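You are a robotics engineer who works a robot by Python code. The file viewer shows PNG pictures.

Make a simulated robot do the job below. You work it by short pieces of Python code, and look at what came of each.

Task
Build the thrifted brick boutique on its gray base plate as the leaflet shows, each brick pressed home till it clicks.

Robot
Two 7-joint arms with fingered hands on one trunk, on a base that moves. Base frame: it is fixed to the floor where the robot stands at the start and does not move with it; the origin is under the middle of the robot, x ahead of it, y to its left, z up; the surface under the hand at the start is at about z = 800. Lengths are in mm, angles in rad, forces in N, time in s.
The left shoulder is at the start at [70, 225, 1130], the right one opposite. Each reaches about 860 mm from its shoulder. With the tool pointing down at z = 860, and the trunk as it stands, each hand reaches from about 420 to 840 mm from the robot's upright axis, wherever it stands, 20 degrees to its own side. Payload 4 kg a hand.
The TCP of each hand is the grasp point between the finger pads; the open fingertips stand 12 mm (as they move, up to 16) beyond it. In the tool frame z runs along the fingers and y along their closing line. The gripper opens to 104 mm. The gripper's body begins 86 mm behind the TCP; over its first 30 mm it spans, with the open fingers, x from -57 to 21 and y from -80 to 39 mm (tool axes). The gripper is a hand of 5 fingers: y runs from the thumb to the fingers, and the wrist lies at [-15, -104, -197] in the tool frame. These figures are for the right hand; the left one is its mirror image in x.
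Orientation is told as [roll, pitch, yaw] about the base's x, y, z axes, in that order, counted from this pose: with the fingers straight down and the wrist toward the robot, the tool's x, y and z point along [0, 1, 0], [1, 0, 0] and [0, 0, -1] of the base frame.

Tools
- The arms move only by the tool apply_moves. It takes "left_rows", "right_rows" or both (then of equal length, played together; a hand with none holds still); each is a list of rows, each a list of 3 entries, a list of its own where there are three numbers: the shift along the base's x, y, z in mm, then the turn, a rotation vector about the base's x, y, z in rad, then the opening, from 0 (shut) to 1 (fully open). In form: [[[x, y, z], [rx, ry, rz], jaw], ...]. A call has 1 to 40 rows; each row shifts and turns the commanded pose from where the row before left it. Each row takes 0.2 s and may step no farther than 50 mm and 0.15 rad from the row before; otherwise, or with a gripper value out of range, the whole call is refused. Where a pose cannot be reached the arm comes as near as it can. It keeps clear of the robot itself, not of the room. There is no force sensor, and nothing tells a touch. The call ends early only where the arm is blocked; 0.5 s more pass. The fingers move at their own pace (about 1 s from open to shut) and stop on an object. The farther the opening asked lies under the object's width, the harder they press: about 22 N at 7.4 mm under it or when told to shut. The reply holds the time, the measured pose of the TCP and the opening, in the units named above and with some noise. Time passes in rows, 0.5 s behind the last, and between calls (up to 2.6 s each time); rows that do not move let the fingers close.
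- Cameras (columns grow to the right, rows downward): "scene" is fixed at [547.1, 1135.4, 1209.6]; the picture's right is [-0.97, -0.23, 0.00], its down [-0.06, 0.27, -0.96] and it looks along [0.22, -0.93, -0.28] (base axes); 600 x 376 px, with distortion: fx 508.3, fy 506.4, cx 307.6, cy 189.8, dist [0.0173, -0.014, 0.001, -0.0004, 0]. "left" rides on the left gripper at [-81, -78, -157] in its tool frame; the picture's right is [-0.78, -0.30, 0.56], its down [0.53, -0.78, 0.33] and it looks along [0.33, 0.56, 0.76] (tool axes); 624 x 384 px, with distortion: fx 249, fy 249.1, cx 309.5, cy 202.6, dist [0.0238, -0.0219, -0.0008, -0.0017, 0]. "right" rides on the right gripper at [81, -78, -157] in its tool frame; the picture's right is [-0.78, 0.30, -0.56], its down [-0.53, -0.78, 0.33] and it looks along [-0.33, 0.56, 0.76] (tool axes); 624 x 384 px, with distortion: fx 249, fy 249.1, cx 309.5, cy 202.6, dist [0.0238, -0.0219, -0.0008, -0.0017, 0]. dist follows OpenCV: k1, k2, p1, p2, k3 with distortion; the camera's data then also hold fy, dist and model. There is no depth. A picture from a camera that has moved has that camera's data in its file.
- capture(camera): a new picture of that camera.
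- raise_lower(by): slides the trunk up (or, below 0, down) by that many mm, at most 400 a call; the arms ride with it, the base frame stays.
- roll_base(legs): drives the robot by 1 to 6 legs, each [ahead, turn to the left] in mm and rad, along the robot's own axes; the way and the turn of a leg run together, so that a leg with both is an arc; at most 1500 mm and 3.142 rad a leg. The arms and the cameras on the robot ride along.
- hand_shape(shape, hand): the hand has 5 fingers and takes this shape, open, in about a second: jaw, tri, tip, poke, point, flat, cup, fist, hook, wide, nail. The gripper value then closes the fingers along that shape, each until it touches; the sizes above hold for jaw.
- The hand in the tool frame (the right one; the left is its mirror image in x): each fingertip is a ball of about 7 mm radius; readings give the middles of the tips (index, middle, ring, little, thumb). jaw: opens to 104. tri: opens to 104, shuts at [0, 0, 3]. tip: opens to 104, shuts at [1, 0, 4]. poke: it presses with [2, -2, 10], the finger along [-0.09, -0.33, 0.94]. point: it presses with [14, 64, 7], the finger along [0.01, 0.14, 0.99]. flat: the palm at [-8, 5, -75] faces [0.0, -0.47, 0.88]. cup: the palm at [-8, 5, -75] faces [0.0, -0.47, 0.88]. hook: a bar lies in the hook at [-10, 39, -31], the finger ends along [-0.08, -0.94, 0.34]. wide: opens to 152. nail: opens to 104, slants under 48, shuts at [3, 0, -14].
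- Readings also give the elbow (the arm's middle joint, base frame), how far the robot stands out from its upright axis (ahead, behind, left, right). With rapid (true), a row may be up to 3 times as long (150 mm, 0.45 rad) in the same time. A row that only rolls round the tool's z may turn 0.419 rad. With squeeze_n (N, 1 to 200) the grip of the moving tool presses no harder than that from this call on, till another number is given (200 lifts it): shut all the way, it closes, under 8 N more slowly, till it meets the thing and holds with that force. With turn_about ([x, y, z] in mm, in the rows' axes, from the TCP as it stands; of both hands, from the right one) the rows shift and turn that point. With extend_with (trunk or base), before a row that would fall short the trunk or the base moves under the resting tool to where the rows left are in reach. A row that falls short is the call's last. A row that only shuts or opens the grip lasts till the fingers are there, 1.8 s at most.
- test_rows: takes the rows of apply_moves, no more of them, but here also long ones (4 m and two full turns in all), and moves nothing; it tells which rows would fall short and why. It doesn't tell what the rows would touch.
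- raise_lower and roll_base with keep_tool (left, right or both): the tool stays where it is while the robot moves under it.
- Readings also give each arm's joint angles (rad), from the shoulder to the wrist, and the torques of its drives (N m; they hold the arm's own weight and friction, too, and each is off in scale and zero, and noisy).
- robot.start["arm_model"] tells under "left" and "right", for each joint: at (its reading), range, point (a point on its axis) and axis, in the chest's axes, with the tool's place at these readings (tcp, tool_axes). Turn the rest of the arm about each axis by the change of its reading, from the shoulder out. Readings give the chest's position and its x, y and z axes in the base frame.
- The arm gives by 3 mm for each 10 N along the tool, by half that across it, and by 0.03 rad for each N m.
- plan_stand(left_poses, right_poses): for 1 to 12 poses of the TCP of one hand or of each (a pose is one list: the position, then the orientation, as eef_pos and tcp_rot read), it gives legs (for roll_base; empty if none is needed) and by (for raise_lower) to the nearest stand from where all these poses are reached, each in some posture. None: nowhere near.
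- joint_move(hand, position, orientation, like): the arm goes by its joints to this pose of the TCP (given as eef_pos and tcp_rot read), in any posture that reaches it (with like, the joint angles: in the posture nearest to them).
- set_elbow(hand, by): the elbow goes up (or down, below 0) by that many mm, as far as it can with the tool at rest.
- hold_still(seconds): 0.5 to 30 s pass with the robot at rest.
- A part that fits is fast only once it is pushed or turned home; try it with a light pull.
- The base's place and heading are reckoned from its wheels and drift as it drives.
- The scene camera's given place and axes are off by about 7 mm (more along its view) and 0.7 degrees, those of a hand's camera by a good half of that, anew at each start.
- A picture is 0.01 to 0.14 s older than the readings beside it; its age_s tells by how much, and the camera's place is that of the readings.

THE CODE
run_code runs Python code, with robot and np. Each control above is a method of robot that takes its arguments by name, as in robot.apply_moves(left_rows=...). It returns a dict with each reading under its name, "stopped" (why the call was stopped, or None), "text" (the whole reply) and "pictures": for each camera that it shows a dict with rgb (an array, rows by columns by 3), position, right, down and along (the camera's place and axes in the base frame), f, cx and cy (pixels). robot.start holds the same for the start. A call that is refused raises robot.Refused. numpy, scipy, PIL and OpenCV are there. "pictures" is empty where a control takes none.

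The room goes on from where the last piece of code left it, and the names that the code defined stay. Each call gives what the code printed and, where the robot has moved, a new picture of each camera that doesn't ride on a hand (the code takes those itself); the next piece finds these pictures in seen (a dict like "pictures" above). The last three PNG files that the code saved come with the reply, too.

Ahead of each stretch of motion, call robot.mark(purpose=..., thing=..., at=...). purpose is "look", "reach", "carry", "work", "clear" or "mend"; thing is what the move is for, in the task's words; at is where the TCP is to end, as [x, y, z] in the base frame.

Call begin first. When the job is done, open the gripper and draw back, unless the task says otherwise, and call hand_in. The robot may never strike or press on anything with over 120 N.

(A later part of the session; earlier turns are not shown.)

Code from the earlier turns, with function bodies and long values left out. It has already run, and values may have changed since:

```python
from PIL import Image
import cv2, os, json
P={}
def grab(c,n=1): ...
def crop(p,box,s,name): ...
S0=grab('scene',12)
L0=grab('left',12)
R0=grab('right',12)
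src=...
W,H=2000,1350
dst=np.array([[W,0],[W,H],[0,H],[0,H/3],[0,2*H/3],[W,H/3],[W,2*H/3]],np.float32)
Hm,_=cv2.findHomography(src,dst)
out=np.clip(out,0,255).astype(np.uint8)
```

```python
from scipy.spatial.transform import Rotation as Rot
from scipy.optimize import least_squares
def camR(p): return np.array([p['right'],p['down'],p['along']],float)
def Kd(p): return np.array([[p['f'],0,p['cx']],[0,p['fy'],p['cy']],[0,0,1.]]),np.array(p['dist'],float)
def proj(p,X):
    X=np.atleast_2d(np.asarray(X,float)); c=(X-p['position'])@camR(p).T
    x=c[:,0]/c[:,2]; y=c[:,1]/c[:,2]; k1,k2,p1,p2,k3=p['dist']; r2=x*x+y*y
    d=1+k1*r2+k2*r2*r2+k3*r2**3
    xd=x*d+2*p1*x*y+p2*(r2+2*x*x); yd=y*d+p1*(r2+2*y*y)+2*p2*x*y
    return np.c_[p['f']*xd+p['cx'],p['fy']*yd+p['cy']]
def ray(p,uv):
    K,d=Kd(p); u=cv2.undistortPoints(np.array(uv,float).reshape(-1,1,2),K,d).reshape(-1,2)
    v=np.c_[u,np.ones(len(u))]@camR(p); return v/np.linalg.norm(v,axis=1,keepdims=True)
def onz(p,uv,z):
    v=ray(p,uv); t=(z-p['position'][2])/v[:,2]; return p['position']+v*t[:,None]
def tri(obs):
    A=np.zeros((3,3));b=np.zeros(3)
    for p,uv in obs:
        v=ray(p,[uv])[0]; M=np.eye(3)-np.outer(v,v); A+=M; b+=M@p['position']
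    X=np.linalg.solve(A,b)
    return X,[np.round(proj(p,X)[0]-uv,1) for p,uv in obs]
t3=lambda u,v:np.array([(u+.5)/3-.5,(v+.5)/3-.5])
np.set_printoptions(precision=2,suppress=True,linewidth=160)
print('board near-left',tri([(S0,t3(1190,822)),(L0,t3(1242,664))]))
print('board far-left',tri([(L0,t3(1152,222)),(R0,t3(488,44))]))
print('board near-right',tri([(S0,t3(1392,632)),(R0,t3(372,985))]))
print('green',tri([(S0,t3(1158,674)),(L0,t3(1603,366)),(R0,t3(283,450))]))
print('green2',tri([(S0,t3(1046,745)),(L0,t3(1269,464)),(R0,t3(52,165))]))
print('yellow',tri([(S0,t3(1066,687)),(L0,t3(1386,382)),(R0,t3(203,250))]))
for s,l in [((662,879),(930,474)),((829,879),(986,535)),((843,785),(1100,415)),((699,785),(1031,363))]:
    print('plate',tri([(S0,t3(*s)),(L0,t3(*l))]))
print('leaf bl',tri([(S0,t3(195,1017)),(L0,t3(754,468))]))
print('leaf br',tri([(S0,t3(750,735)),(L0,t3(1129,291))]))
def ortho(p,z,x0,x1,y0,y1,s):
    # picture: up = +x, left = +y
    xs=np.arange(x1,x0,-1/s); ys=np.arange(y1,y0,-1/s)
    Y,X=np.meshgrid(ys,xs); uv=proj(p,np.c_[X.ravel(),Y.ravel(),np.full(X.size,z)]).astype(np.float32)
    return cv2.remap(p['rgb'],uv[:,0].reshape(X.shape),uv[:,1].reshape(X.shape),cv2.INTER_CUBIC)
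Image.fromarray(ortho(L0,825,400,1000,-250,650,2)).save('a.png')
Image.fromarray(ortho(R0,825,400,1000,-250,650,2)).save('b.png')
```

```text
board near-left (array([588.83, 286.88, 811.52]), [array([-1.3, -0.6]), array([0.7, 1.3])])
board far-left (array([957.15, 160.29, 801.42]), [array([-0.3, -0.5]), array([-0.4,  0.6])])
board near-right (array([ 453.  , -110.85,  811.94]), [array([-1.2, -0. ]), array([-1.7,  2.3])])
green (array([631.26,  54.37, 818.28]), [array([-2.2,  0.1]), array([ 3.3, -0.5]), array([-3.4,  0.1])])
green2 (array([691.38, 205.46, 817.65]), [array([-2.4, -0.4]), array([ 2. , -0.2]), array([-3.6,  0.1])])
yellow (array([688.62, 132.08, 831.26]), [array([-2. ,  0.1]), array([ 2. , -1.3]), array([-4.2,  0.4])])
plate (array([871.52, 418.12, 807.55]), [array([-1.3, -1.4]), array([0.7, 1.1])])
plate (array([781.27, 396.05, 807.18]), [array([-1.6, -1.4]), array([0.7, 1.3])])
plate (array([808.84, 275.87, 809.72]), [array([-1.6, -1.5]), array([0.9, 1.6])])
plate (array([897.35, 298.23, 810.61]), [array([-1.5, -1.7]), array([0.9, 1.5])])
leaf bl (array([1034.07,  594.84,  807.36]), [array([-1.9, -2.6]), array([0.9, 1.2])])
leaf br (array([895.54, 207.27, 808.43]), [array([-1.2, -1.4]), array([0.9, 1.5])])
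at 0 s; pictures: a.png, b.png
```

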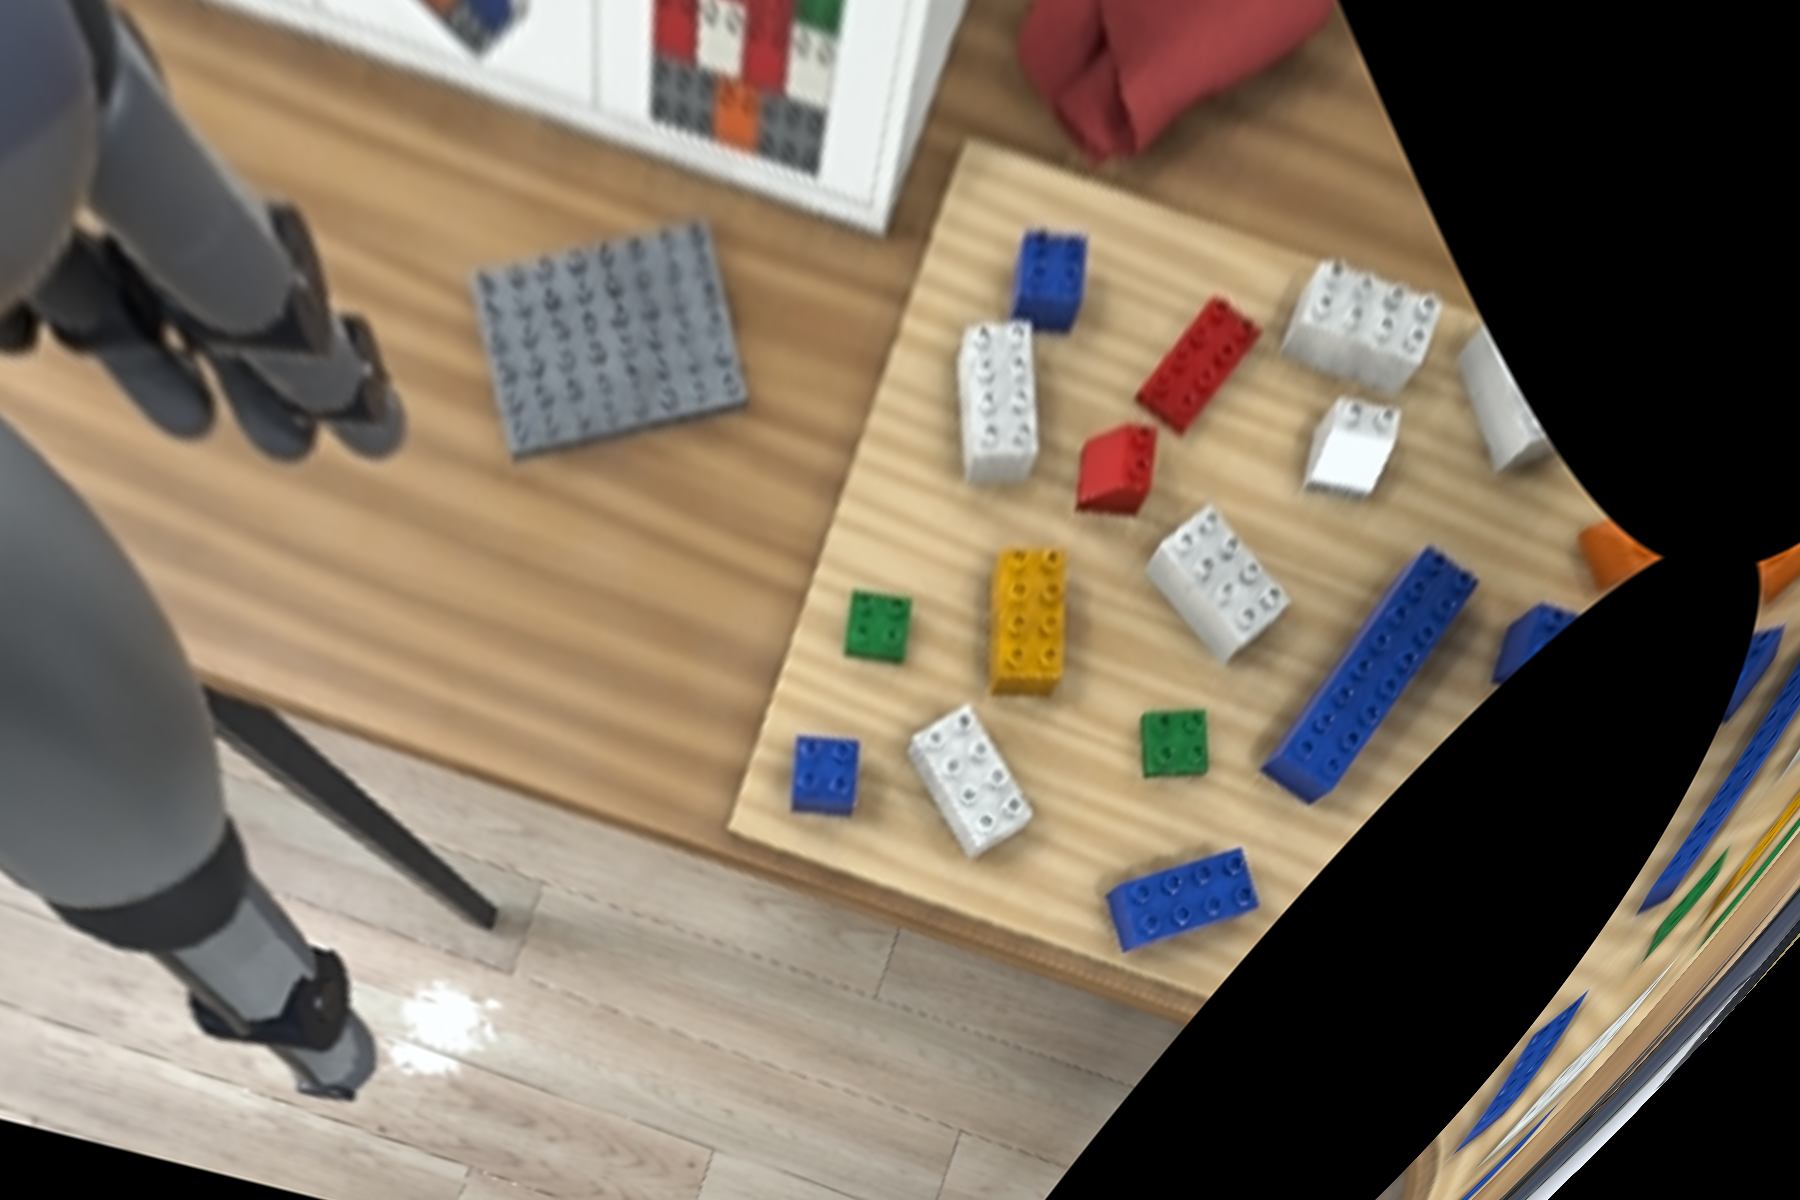

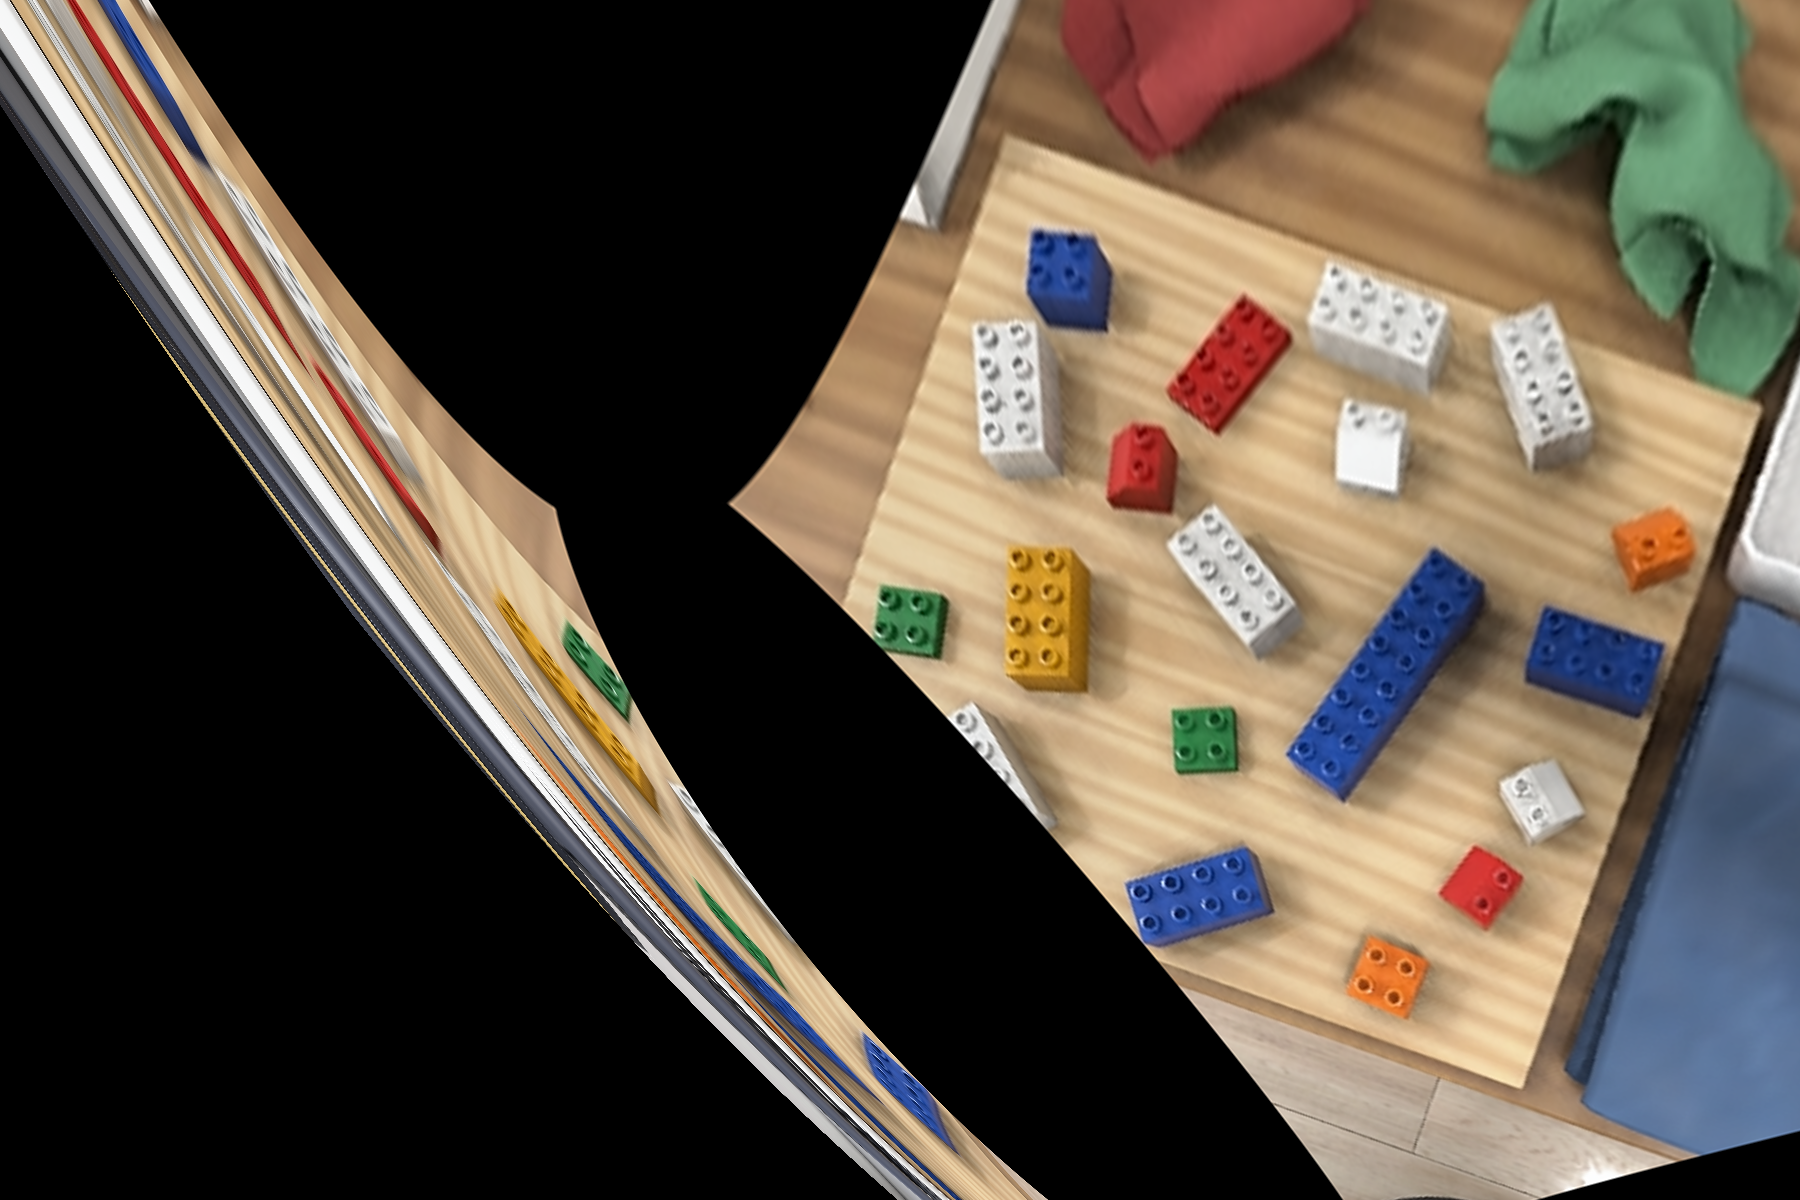

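```python
import time
print(os.cpu_count())
crop(S0,(260,180,460,275),9,'a.png'); crop(R0,(70,20,290,290),6,'b.png'); crop(L0,(395,0,624,215),7,'c.png')
for i in range(4):
    r=robot.capture(camera='left'); print(list(r.keys()), r['pictures']['left']['position'], r['pictures']['left']['along'])
```

```text
2
['stopped', 'text', 'taken', 'pictures'] [ 425.7  265.  1262.1] [ 0.56  0.33 -0.76]
['stopped', 'text', 'taken', 'pictures'] [ 425.7  265.  1262.1] [ 0.56  0.33 -0.76]
['stopped', 'text', 'taken', 'pictures'] [ 425.7  265.  1262.1] [ 0.56  0.33 -0.76]
['stopped', 'text', 'taken', 'pictures'] [ 425.7  265.  1262.1] [ 0.56  0.33 -0.76]
at 0 s; pictures: a.png, b.png, c.png
```

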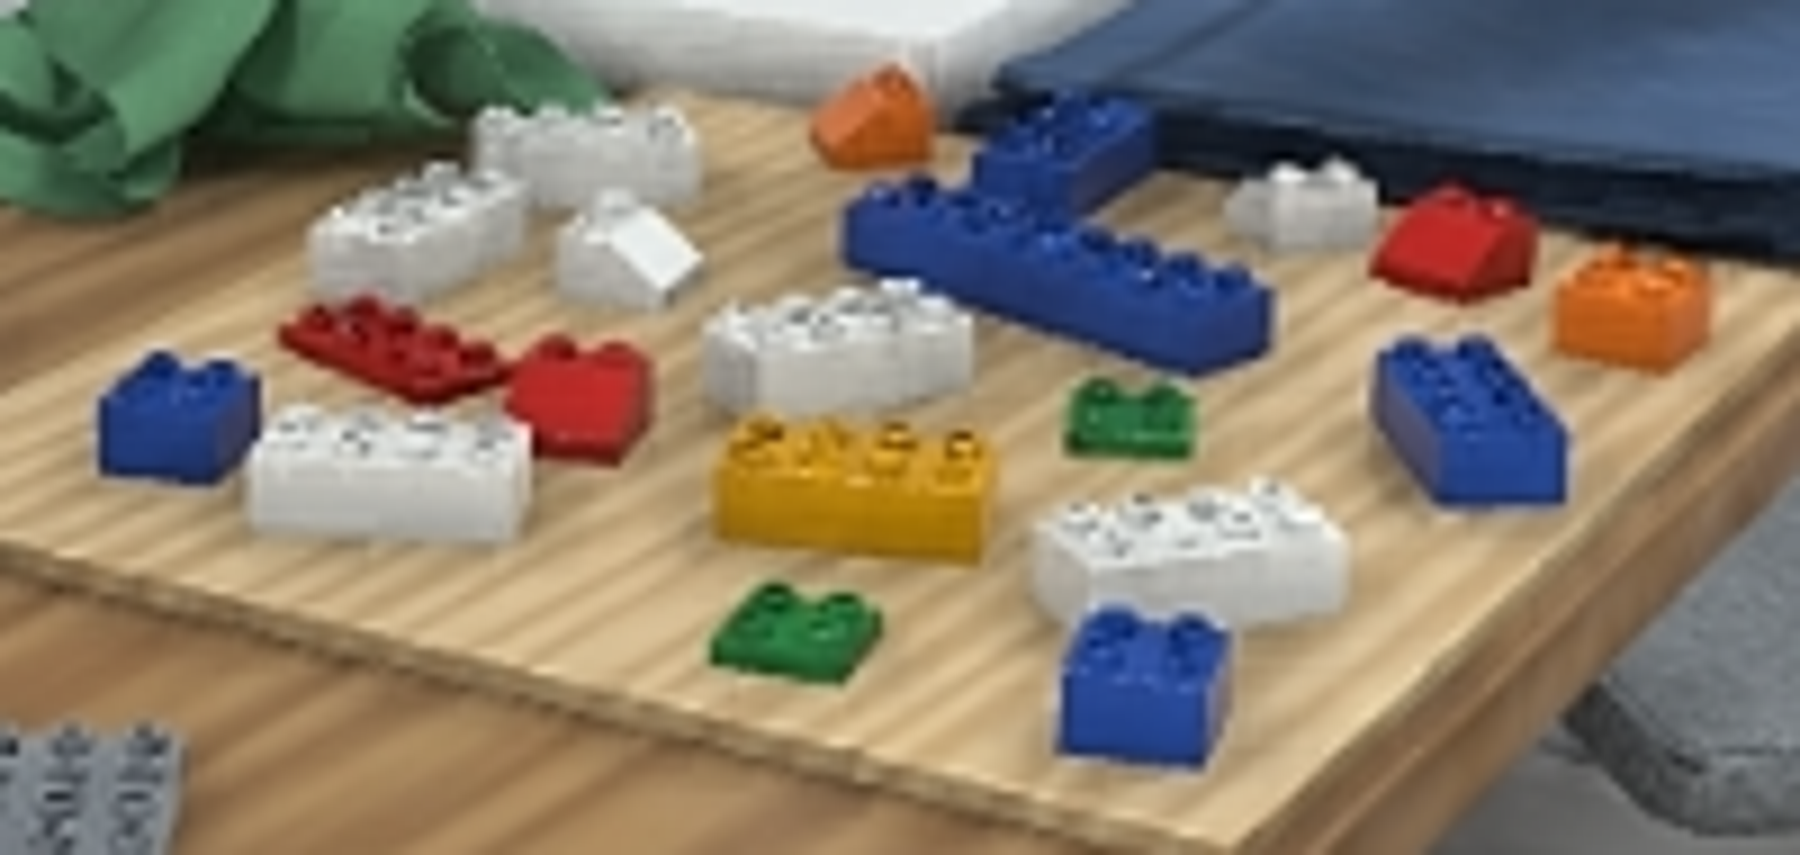

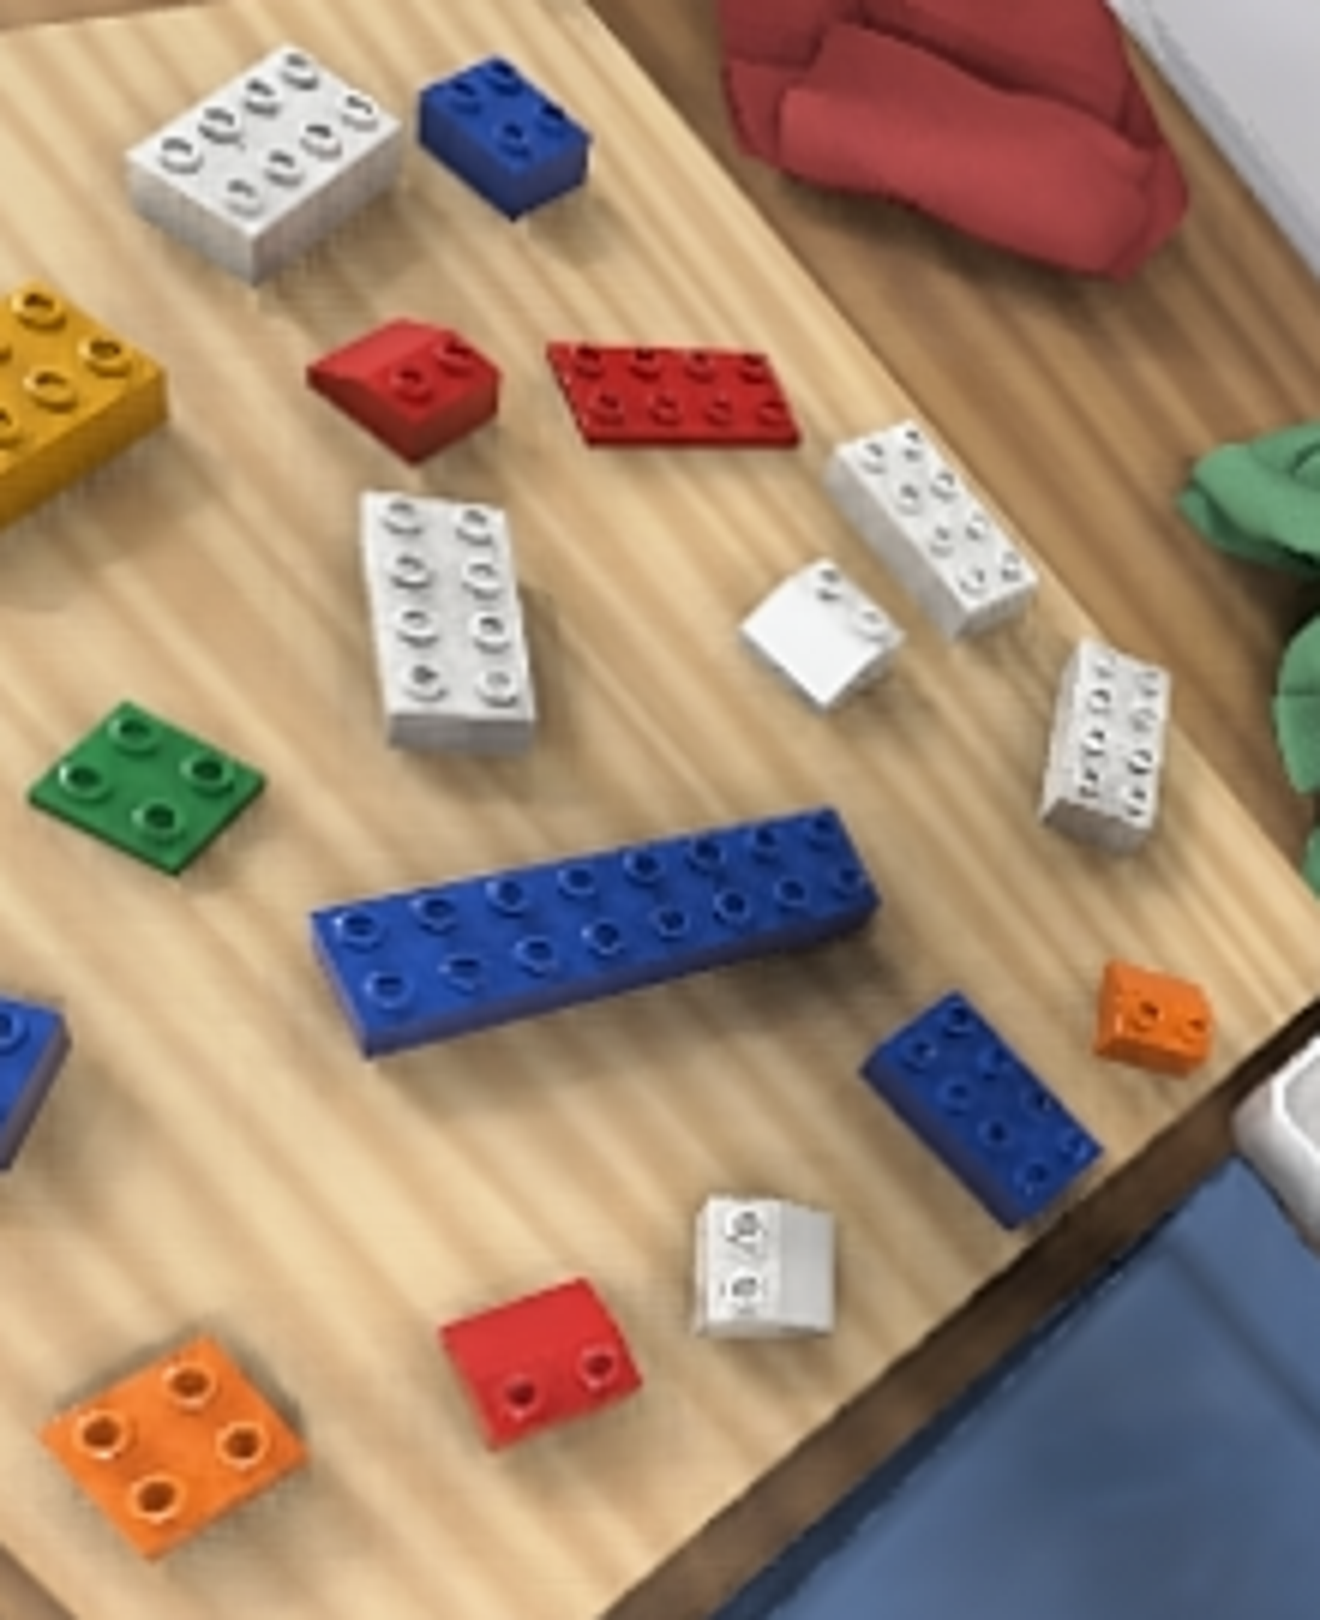

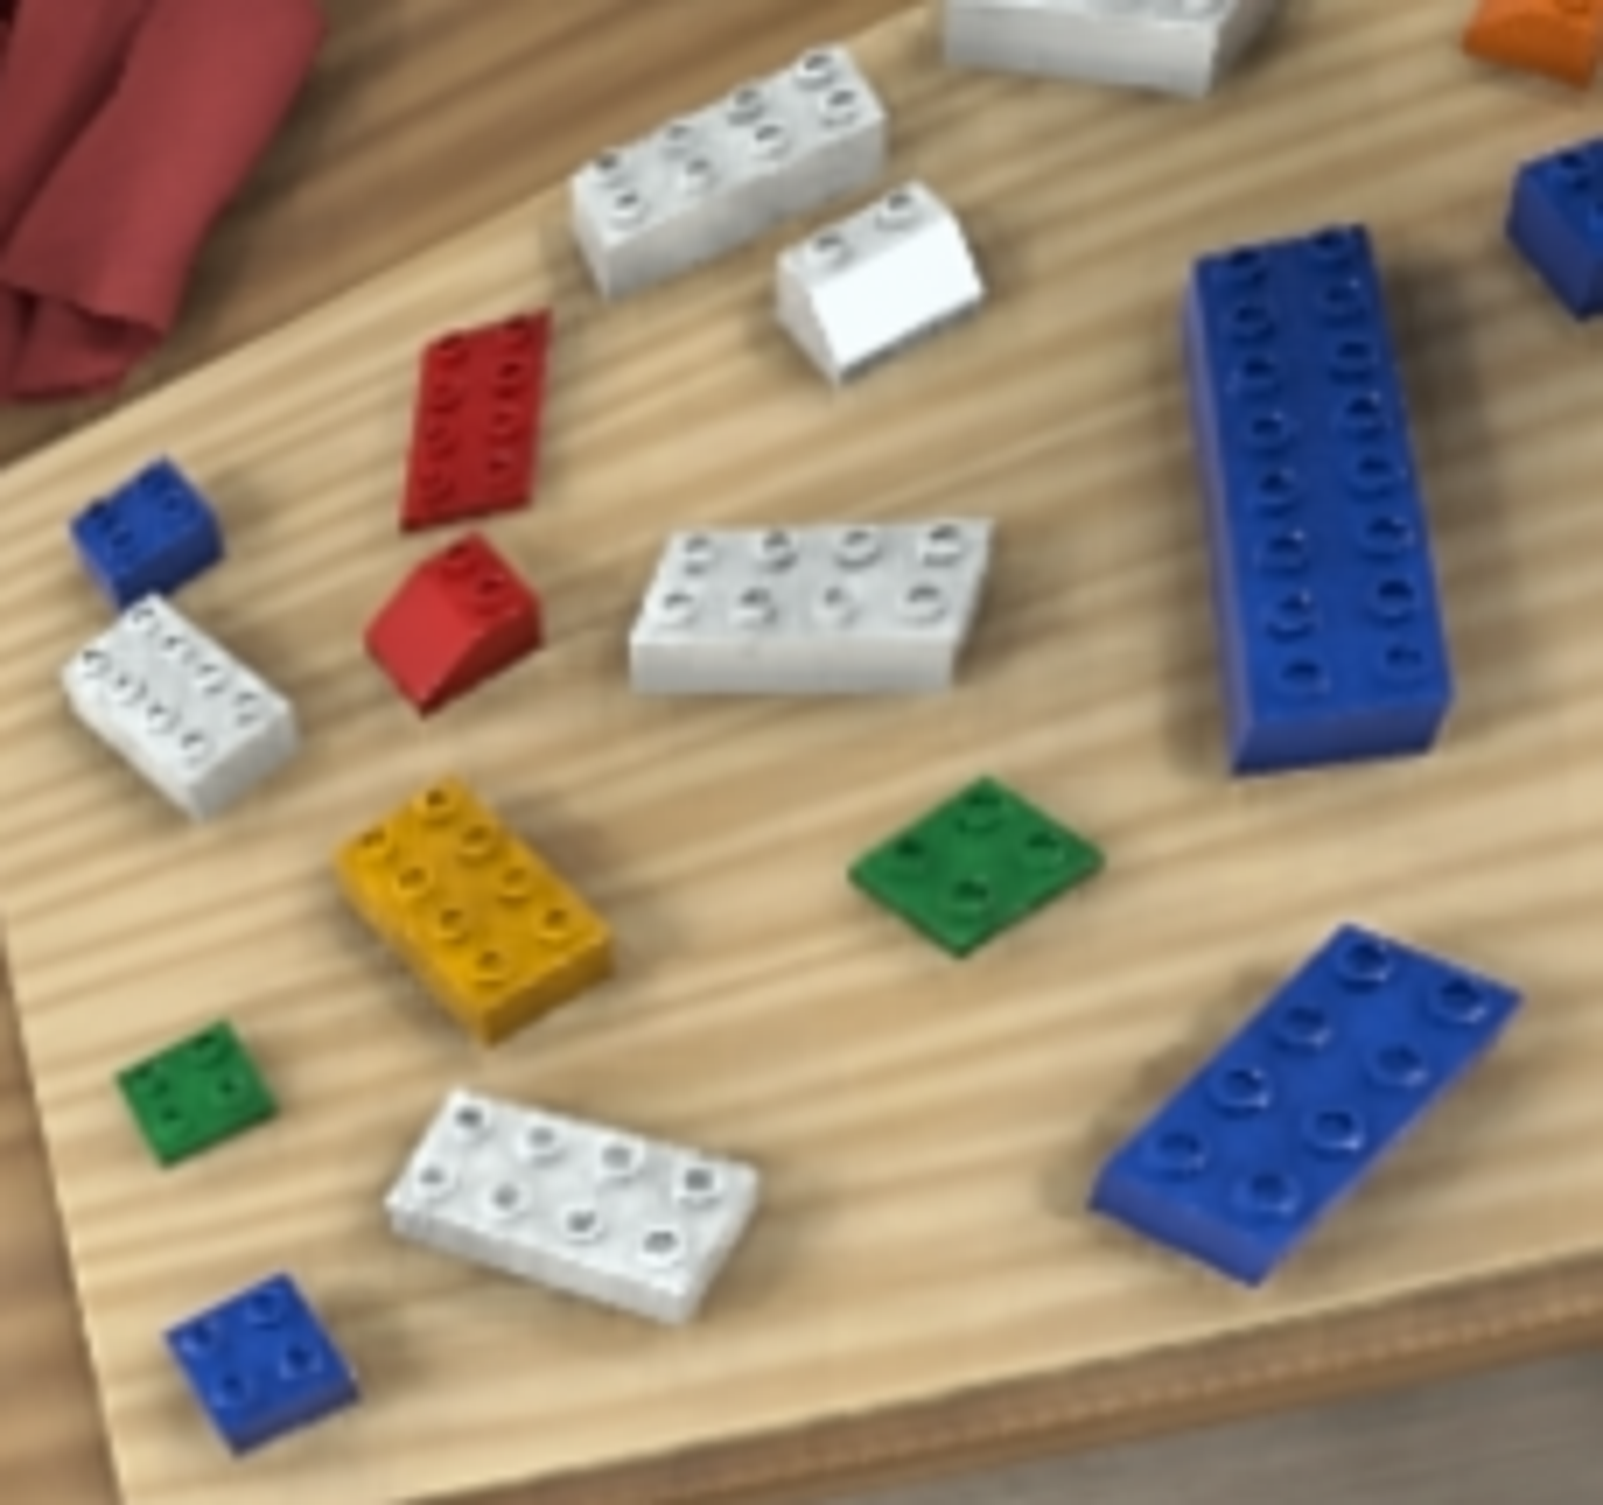

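```python
lib=r'''
import numpy as np, cv2
from scipy.spatial.transform import Rotation as Rot
from scipy.optimize import least_squares
from scipy import ndimage as ndi
from PIL import Image
G=dict(p=16.0,gap=0.1,H=19.2,Hp=6.4,Hb=6.4,hs=4.0,ro=4.8,ri=3.0,lip=4.0,hole=4.0)
def rv(v): return Rot.from_rotvec(v).as_matrix()
def lg(R): return Rot.from_matrix(R).as_rotvec()
def Rz(a): return rv([0,0,a])
def T_(R,t):
    T=np.eye(4);T[:3,:3]=R;T[:3,3]=t;return T
def inv(T): return T_(T[:3,:3].T,-T[:3,:3].T@T[:3,3])
def ex(d): return T_(rv(d[3:6]),d[:3])
def lo(T): return np.r_[T[:3,3],lg(T[:3,:3])]
def xf(T,X): return np.asarray(X,float)@T[:3,:3].T+T[:3,3]
def orth(R):
    u,s,v=np.linalg.svd(R); return u@v
def camT(p): return T_(orth(np.array([p['right'],p['down'],p['along']],float).T),p['position'])
def pj(p,c):
    c=np.atleast_2d(c); x=c[:,0]/c[:,2]; y=c[:,1]/c[:,2]; k1,k2,p1,p2,k3=p['dist']; r2=x*x+y*y
    q=np.minimum(r2,2.6); d=1+k1*q+k2*q*q
    return np.c_[p['f']*(x*d+2*p1*x*y+p2*(r2+2*x*x))+p['cx'],p['fy']*(y*d+p1*(r2+2*y*y)+2*p2*x*y)+p['cy']]
def unpj(p,u,v):
    xd=(u-p['cx'])/p['f']; yd=(v-p['cy'])/p['fy']; x=xd.copy(); y=yd.copy(); k1,k2,p1,p2,k3=p['dist']
    for i in range(6):
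        r2=x*x+y*y; q=np.minimum(r2,2.6); d=1+k1*q+k2*q*q
        x,y=(xd-2*p1*x*y-p2*(r2+2*x*x))/d,(yd-p1*(r2+2*y*y)-2*p2*x*y)/d
    return np.stack([x,y,np.ones_like(x)],-1)
def hgt(s): return {'b':G['H'],'s':G['H'],'p':G['Hp'],'B':G['Hb']}[s[2]]
def half(s): return s[0]*G['p']/2-G['gap'],s[1]*G['p']/2-G['gap']
def corners(s,studs=True):
    a,b=half(s); h=hgt(s)+(G['hs'] if studs else 0)
    return np.array([[i*a,j*b,k*h] for i in(-1,1) for j in(-1,1) for k in(0,1)])
def cast(s,o,d):
    # s=(nx,ny,kind); o (3,), d (n,3) local. gives t, class, azimuth
    a,b=half(s); h=hgt(s); P=G['p']
    N=[[0,0,1],[1,0,0],[-1,0,0],[0,1,0],[0,-1,0],[0,0,-1]]; D=[h,a,a,b,b,0]
    if s[2]=='s':
        n=np.array([0,-(h-G['lip']),b]); n=n/np.linalg.norm(n); N.append(n); D.append(n@[0,0,h])
    N=np.array(N,float); D=np.array(D)
    den=d@N.T; den[np.abs(den)<1e-9]=1e-9; tt=(D-N@o)/den
    ti=np.where(den<0,tt,-1e9); to=np.where(den>0,tt,1e9).min(1)
    cl=ti.argmax(1); t=ti.max(1); t=np.where((t<to)&(t>0),t,np.inf); az=np.zeros(len(d))
    zt=h+G['hs']; dz=np.where(np.abs(d[:,2])<1e-9,-1e-9,d[:,2]); t1=(zt-o[2])/dz; t0=(h-o[2])/dz
    A=d[:,0]**2+d[:,1]**2+1e-12; jmin=1 if s[2]=='s' else 0
    for f in (0.15,0.85):
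        tm=t1+(t0-t1)*f
        cx=(np.clip(np.round((o[0]+tm*d[:,0])/P+(s[0]-1)/2),0,s[0]-1)-(s[0]-1)/2)*P
        cy=(np.clip(np.round((o[1]+tm*d[:,1])/P+(s[1]-1)/2),jmin,s[1]-1)-(s[1]-1)/2)*P
        ox=o[0]-cx; oy=o[1]-cy; r2=(ox+t1*d[:,0])**2+(oy+t1*d[:,1])**2
        B=ox*d[:,0]+oy*d[:,1]; C=ox*ox+oy*oy
        disc=B*B-A*(C-G['ro']**2); tw=(-B-np.sqrt(np.maximum(disc,0)))/A
        free=(cl<7)
        m=(r2<=G['ro']**2)&(r2>G['ri']**2)&(t1<t)&(t1>0); t[m]=t1[m]; cl[m]=7
        az[m]=np.arctan2(oy+t1*d[:,1],ox+t1*d[:,0])[m]
        m=(r2>G['ro']**2)&(disc>0)&(tw>t1)&(tw<t0)&(tw<t)&(tw>0); t[m]=tw[m]; cl[m]=8
        az[m]=np.arctan2(oy+tw*d[:,1],ox+tw*d[:,0])[m]
        m=(r2<=G['ri']**2)&(t1<t)&(t1>0)
        tn=(-B+np.sqrt(np.maximum(B*B-A*(C-G['ri']**2),0)))/A; tb=(zt-G['hole']-o[2])/dz
        t[m]=t1[m]; cl[m]=np.where(tn<tb,9,10)[m]; az[m]=np.arctan2(oy+tn*d[:,1],ox+tn*d[:,0])[m]
    return t,cl,az
_rc={}
def render(p,objs,box,ss=3):
    # objs: list of (shape,T_cam_obj)
    x0,y0,x1,y1=box; key=(p['f'],ss)
    if key not in _rc:
        Hh,Ww=p['rgb'].shape[:2]
        u,v=np.meshgrid((np.arange(Ww*ss)+.5)/ss-.5,(np.arange(Hh*ss)+.5)/ss-.5)
        rg=np.random.default_rng(1); u=u+rg.uniform(-.5,.5,u.shape)/ss; v=v+rg.uniform(-.5,.5,u.shape)/ss
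        _rc[key]=unpj(p,u,v)
    R=_rc[key][y0*ss:y1*ss,x0*ss:x1*ss]; sh=R.shape[:2]
    Z=np.full(sh,np.inf); ID=np.full(sh,-1); CL=np.zeros(sh,int); AZ=np.zeros(sh)
    for k,(s,T) in enumerate(objs):
        c=xf(T,corners(s))
        if c[:,2].min()<5: continue
        uv=pj(p,c); a=np.floor(uv.min(0)-1).astype(int); b=np.ceil(uv.max(0)+2).astype(int)
        a=np.maximum(a,[x0,y0]); b=np.minimum(b,[x1,y1])
        if (b<=a).any(): continue
        sl=(slice((a[1]-y0)*ss,(b[1]-y0)*ss),slice((a[0]-x0)*ss,(b[0]-x0)*ss))
        r=R[sl]; Ti=inv(T); t,cl,az=cast(s,Ti[:3,3],r.reshape(-1,3)@Ti[:3,:3].T)
        t=t.reshape(r.shape[:2]); m=t<Z[sl]
        Z[sl][m]=t[m]; ID[sl][m]=k; CL[sl][m]=cl.reshape(t.shape)[m]; AZ[sl][m]=az.reshape(t.shape)[m]
    return Z,ID,CL,AZ,R
def bbox(p,objs,mg):
    c=np.vstack([xf(T,corners(s)) for s,T in objs])
    if c[:,2].min()<5: return None
    uv=pj(p,c); Hh,Ww=p['rgb'].shape[:2]
    a=np.maximum(np.floor(uv.min(0)-mg),0).astype(int); b=np.minimum(np.ceil(uv.max(0)+mg),[Ww,Hh]).astype(int)
    if (b-a<6).any(): return None
    return (a[0],a[1],b[0],b[1])
def measure(p,tg,others,Tref,sig=0.75,xb=0.0,mask=None,dbg=None,band=3,ss=3):
    # tg, others: lists of (shape,T_cam_obj). twist d applied as Tref@ex(d). gives H,g,rms,n
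    box=bbox(p,tg,band+4+int(2*xb))
    if box is None: return None
    objs=tg+others; Z,ID,CL,AZ,R=render(p,objs,box,ss); x0,y0,x1,y1=box; w,h=x1-x0,y1-y0
    st=np.hypot(sig,xb)
    def ds(a): return cv2.GaussianBlur(cv2.resize(a.astype(np.float32),(w,h),interpolation=cv2.INTER_AREA),(0,0),st)
    I=p['f32'][y0:y1,x0:x1]
    if xb>0: I=cv2.GaussianBlur(I,(0,0),xb)
    tm=(ID>=0)&(ID<len(tg)); cov=cv2.resize(tm.astype(np.float32),(w,h),interpolation=cv2.INTER_AREA)
    bd=band+int(xb); sel=cv2.dilate((cov>.3).astype(np.uint8),cv2.getStructuringElement(cv2.MORPH_ELLIPSE,(2*bd+1,2*bd+1)))>0
    sel[:1]=0;sel[-1:]=0;sel[:,:1]=0;sel[:,-1:]=0
    if mask is not None: sel&=~mask[y0:y1,x0:x1]
    if (sel&(cov>.5)).sum()<25: return None
    U,V=np.meshgrid(np.arange(w*ss)/ss,np.arange(h*ss)/ss); F=[]; reg=[]
    for k in np.unique(ID):
        if k<0: continue
        mk=ID==k
        if ds(mk)[sel].sum()<0.5: continue
        F.append(ds(mk)); reg.append(1e-3)
        for c in np.unique(CL[mk]):
            m=mk&(CL==c); f=ds(m)
            if f[sel].sum()<0.3: continue
            F.append(f); reg.append(0.03)
            if c<7 and m.sum()>25*ss*ss:
                du=(U-U[m].mean()); dv=(V-V[m].mean()); ev,E=np.linalg.eigh(np.cov(du[m],dv[m]))
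                for e in range(2):
                    if ev[e]>3: F.append(ds(m*(du*E[0,e]+dv*E[1,e])/np.sqrt(ev[e]))); reg.append(3.)
            if c in(8,9) and k<len(tg):
                F.append(ds(m*np.cos(AZ))); F.append(ds(m*np.sin(AZ))); reg+=[.3,.3]
    bg=ds(ID<0); F.append(bg); reg.append(1e-3); sp=max(9.,np.sqrt(w*h)/7)
    u,v=np.meshgrid(np.arange(w),np.arange(h))
    for gx in np.arange(0,w+sp,sp):
        for gy in np.arange(0,h+sp,sp):
            f=bg*np.maximum(0,1-abs(u-gx)/sp)*np.maximum(0,1-abs(v-gy)/sp)
            if f[sel].sum()>1: F.append(f.astype(np.float32)); reg.append(1.0)
    F=np.stack(F,-1); A=F[sel].astype(float); y=I[sel].astype(float); wt=np.ones(len(y)); reg=np.diag(reg)
    for it in range(4):
        M=np.linalg.inv((A*wt[:,None]).T@A+reg); C=M@((A*wt[:,None]).T@y); r=y-A@C
        e=np.sqrt((r**2).mean(1)); sc=max(4.,np.median(e)*2.5); wt=1/(1+(e/sc)**2)
    Im=F@C.astype(np.float32)
    gx=cv2.Sobel(Im,cv2.CV_32F,1,0,ksize=1)/2; gy=cv2.Sobel(Im,cv2.CV_32F,0,1,ksize=1)/2
    Zt=np.where(tm,Z,1e5).astype(np.float32); Zo=np.where(ID>=len(tg),Z,1e5).astype(np.float32)
    Zt=Zt.reshape(h,ss,w,ss).min((1,3)); Zo=Zo.reshape(h,ss,w,ss).min((1,3))
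    idx=ndi.distance_transform_edt(Zt>9e4,return_distances=False,return_indices=True); Zt=Zt[idx[0],idx[1]]
    own=(ndi.minimum_filter(Zo,5)>Zt-4)[sel]
    X=(R[ss//2::ss,ss//2::ss]*Zt[...,None])[sel]; Xl=xf(inv(Tref),X); u0=pj(p,X); J=[]
    for i in range(6):
        d=np.zeros(6); d[i]=1e-3 if i<3 else 1e-5
        fl=(pj(p,xf(Tref@ex(d),Xl))-u0)/d[i]
        j=-(gx[sel]*fl[:,:1]+gy[sel]*fl[:,1:])*own[:,None]
        j=j-A@(M@((A*wt[:,None]).T@j)); J.append(j)
    J=np.stack(J,-1); s2=(wt*e*e).sum()/wt.sum()
    H=np.einsum('n,nca,ncb->ab',wt,J,J)/s2/12; g=np.einsum('n,nca,nc->a',wt,J,r)/s2/12
    if dbg is not None:
        s3=sel[...,None]; dbg.append(np.clip(np.hstack([I,np.where(s3,Im,0),np.where(s3,128+2*(I-Im),0)]),0,255).astype(np.uint8))
    return H,g,np.sqrt(s2),int(sel.sum()),float(np.sqrt((e*e).mean()))
def overlay(p,objs,box,s,name=None,col=(255,0,255)):
    x0,y0,x1,y1=box; im=np.array(Image.fromarray(p['rgb'][y0:y1,x0:x1]).resize(((x1-x0)*s,(y1-y0)*s),Image.BICUBIC))
    u,v=np.meshgrid(x0+(np.arange((x1-x0)*s)+.5)/s-.5,y0+(np.arange((y1-y0)*s)+.5)/s-.5)
    key=(p['f'],s); old=_rc.get(key); Hh,Ww=p['rgb'].shape[:2]
    class Fake:
        def __getitem__(self,k): return unpj(p,u,v)
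    _rc[key]=Fake(); Z,ID,CL,AZ,R=render(p,objs,box,s)
    if old is None: del _rc[key]
    else: _rc[key]=old
    CL=np.where(CL>=9,7,CL); L=np.where(ID<0,-1,ID*16+CL); e=(L!=np.roll(L,1,0))|(L!=np.roll(L,1,1)); im[e]=col
    if name: Image.fromarray(im).save(name)
    return im
def sheet(ims,name,s=4,W=1800):
    ims=[np.array(Image.fromarray(i).resize((i.shape[1]*s,i.shape[0]*s),Image.BICUBIC)) if s>1 else i for i in ims]
    W=max(W,max(i.shape[1] for i in ims)); x=y=mh=0; pos=[]
    for i in ims:
        if x+i.shape[1]>W: x=0;y+=mh+4;mh=0
        pos.append((x,y)); x+=i.shape[1]+4; mh=max(mh,i.shape[0])
    o=np.zeros((y+mh,W,3),np.uint8)
    for i,(x,y) in zip(ims,pos): o[y:y+i.shape[0],x:x+i.shape[1]]=i
    Image.fromarray(o).save(name)
'''
open('vis.py','w').write(lib); exec(lib)
# rough poses from the right camera's ortho picture (z=825): centre px, yaw of local X (deg)
def opx(u,v): return 1000-v/2, 650-u/2
B24=(4,2,'b');B22=(2,2,'b');B28=(8,2,'b');SL=(2,2,'s');P22=(2,2,'p');P24=(4,2,'p');BASE=(8,6,'B')
rough={ # name: shape, camera, pixel (3x) of the top-face centre, yaw
'b22a':(B22,L0,(1297,576),-2),'b22b':(B22,R0,(460,120),-3),
'w1':(B24,L0,(1430,512),31),'w2':(B24,R0,(343,128),3),'w3':(B24,R0,(432,360),33),'w4':(B24,R0,(677,318),69),'w5':(B24,R0,(765,425),20),
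'y':(B24,R0,(203,255),0),'g1':(P22,L0,(1269,465),-4),'g2':(P22,R0,(283,451),2),'rp':(P24,R0,(547,254),-36),
'b28':(B28,R0,(508,517),-33),'b24a':(B24,R0,(125,572),107),'b24b':(B24,R0,(702,611),73),'o22':(B22,R0,(298,779),-22),
'rs1':(SL,R0,(412,240),178),'ws1':(SL,R0,(622,367),-96),'os':(SL,R0,(788,558),112),'ws2':(SL,R0,(598,688),25),'rs2':(SL,R0,(484,740),145)}
SH={};PO={}
ZB=811.
for n,(s,p,uv,yw) in rough.items():
    X=onz(p,[t3(*uv)],ZB+hgt(s))[0]; SH[n]=s; PO[n]=T_(Rz(np.radians(yw)),[X[0],X[1],ZB])
SH['base']=BASE; PO['base']=T_(Rz(np.radians(-76.5)),[840,347,802])
for p,nm,box,s in [(R0,'a.png',(0,0,300,300),5),(L0,'b.png',(300,0,624,220),5),(S0,'c.png',(210,175,470,305),6)]:
    Ti=inv(camT(p)); overlay(p,[(SH[n],Ti@PO[n]) for n in PO],box,s,nm)
```

```text
at 0 s; pictures: a.png, b.png, c.png
```

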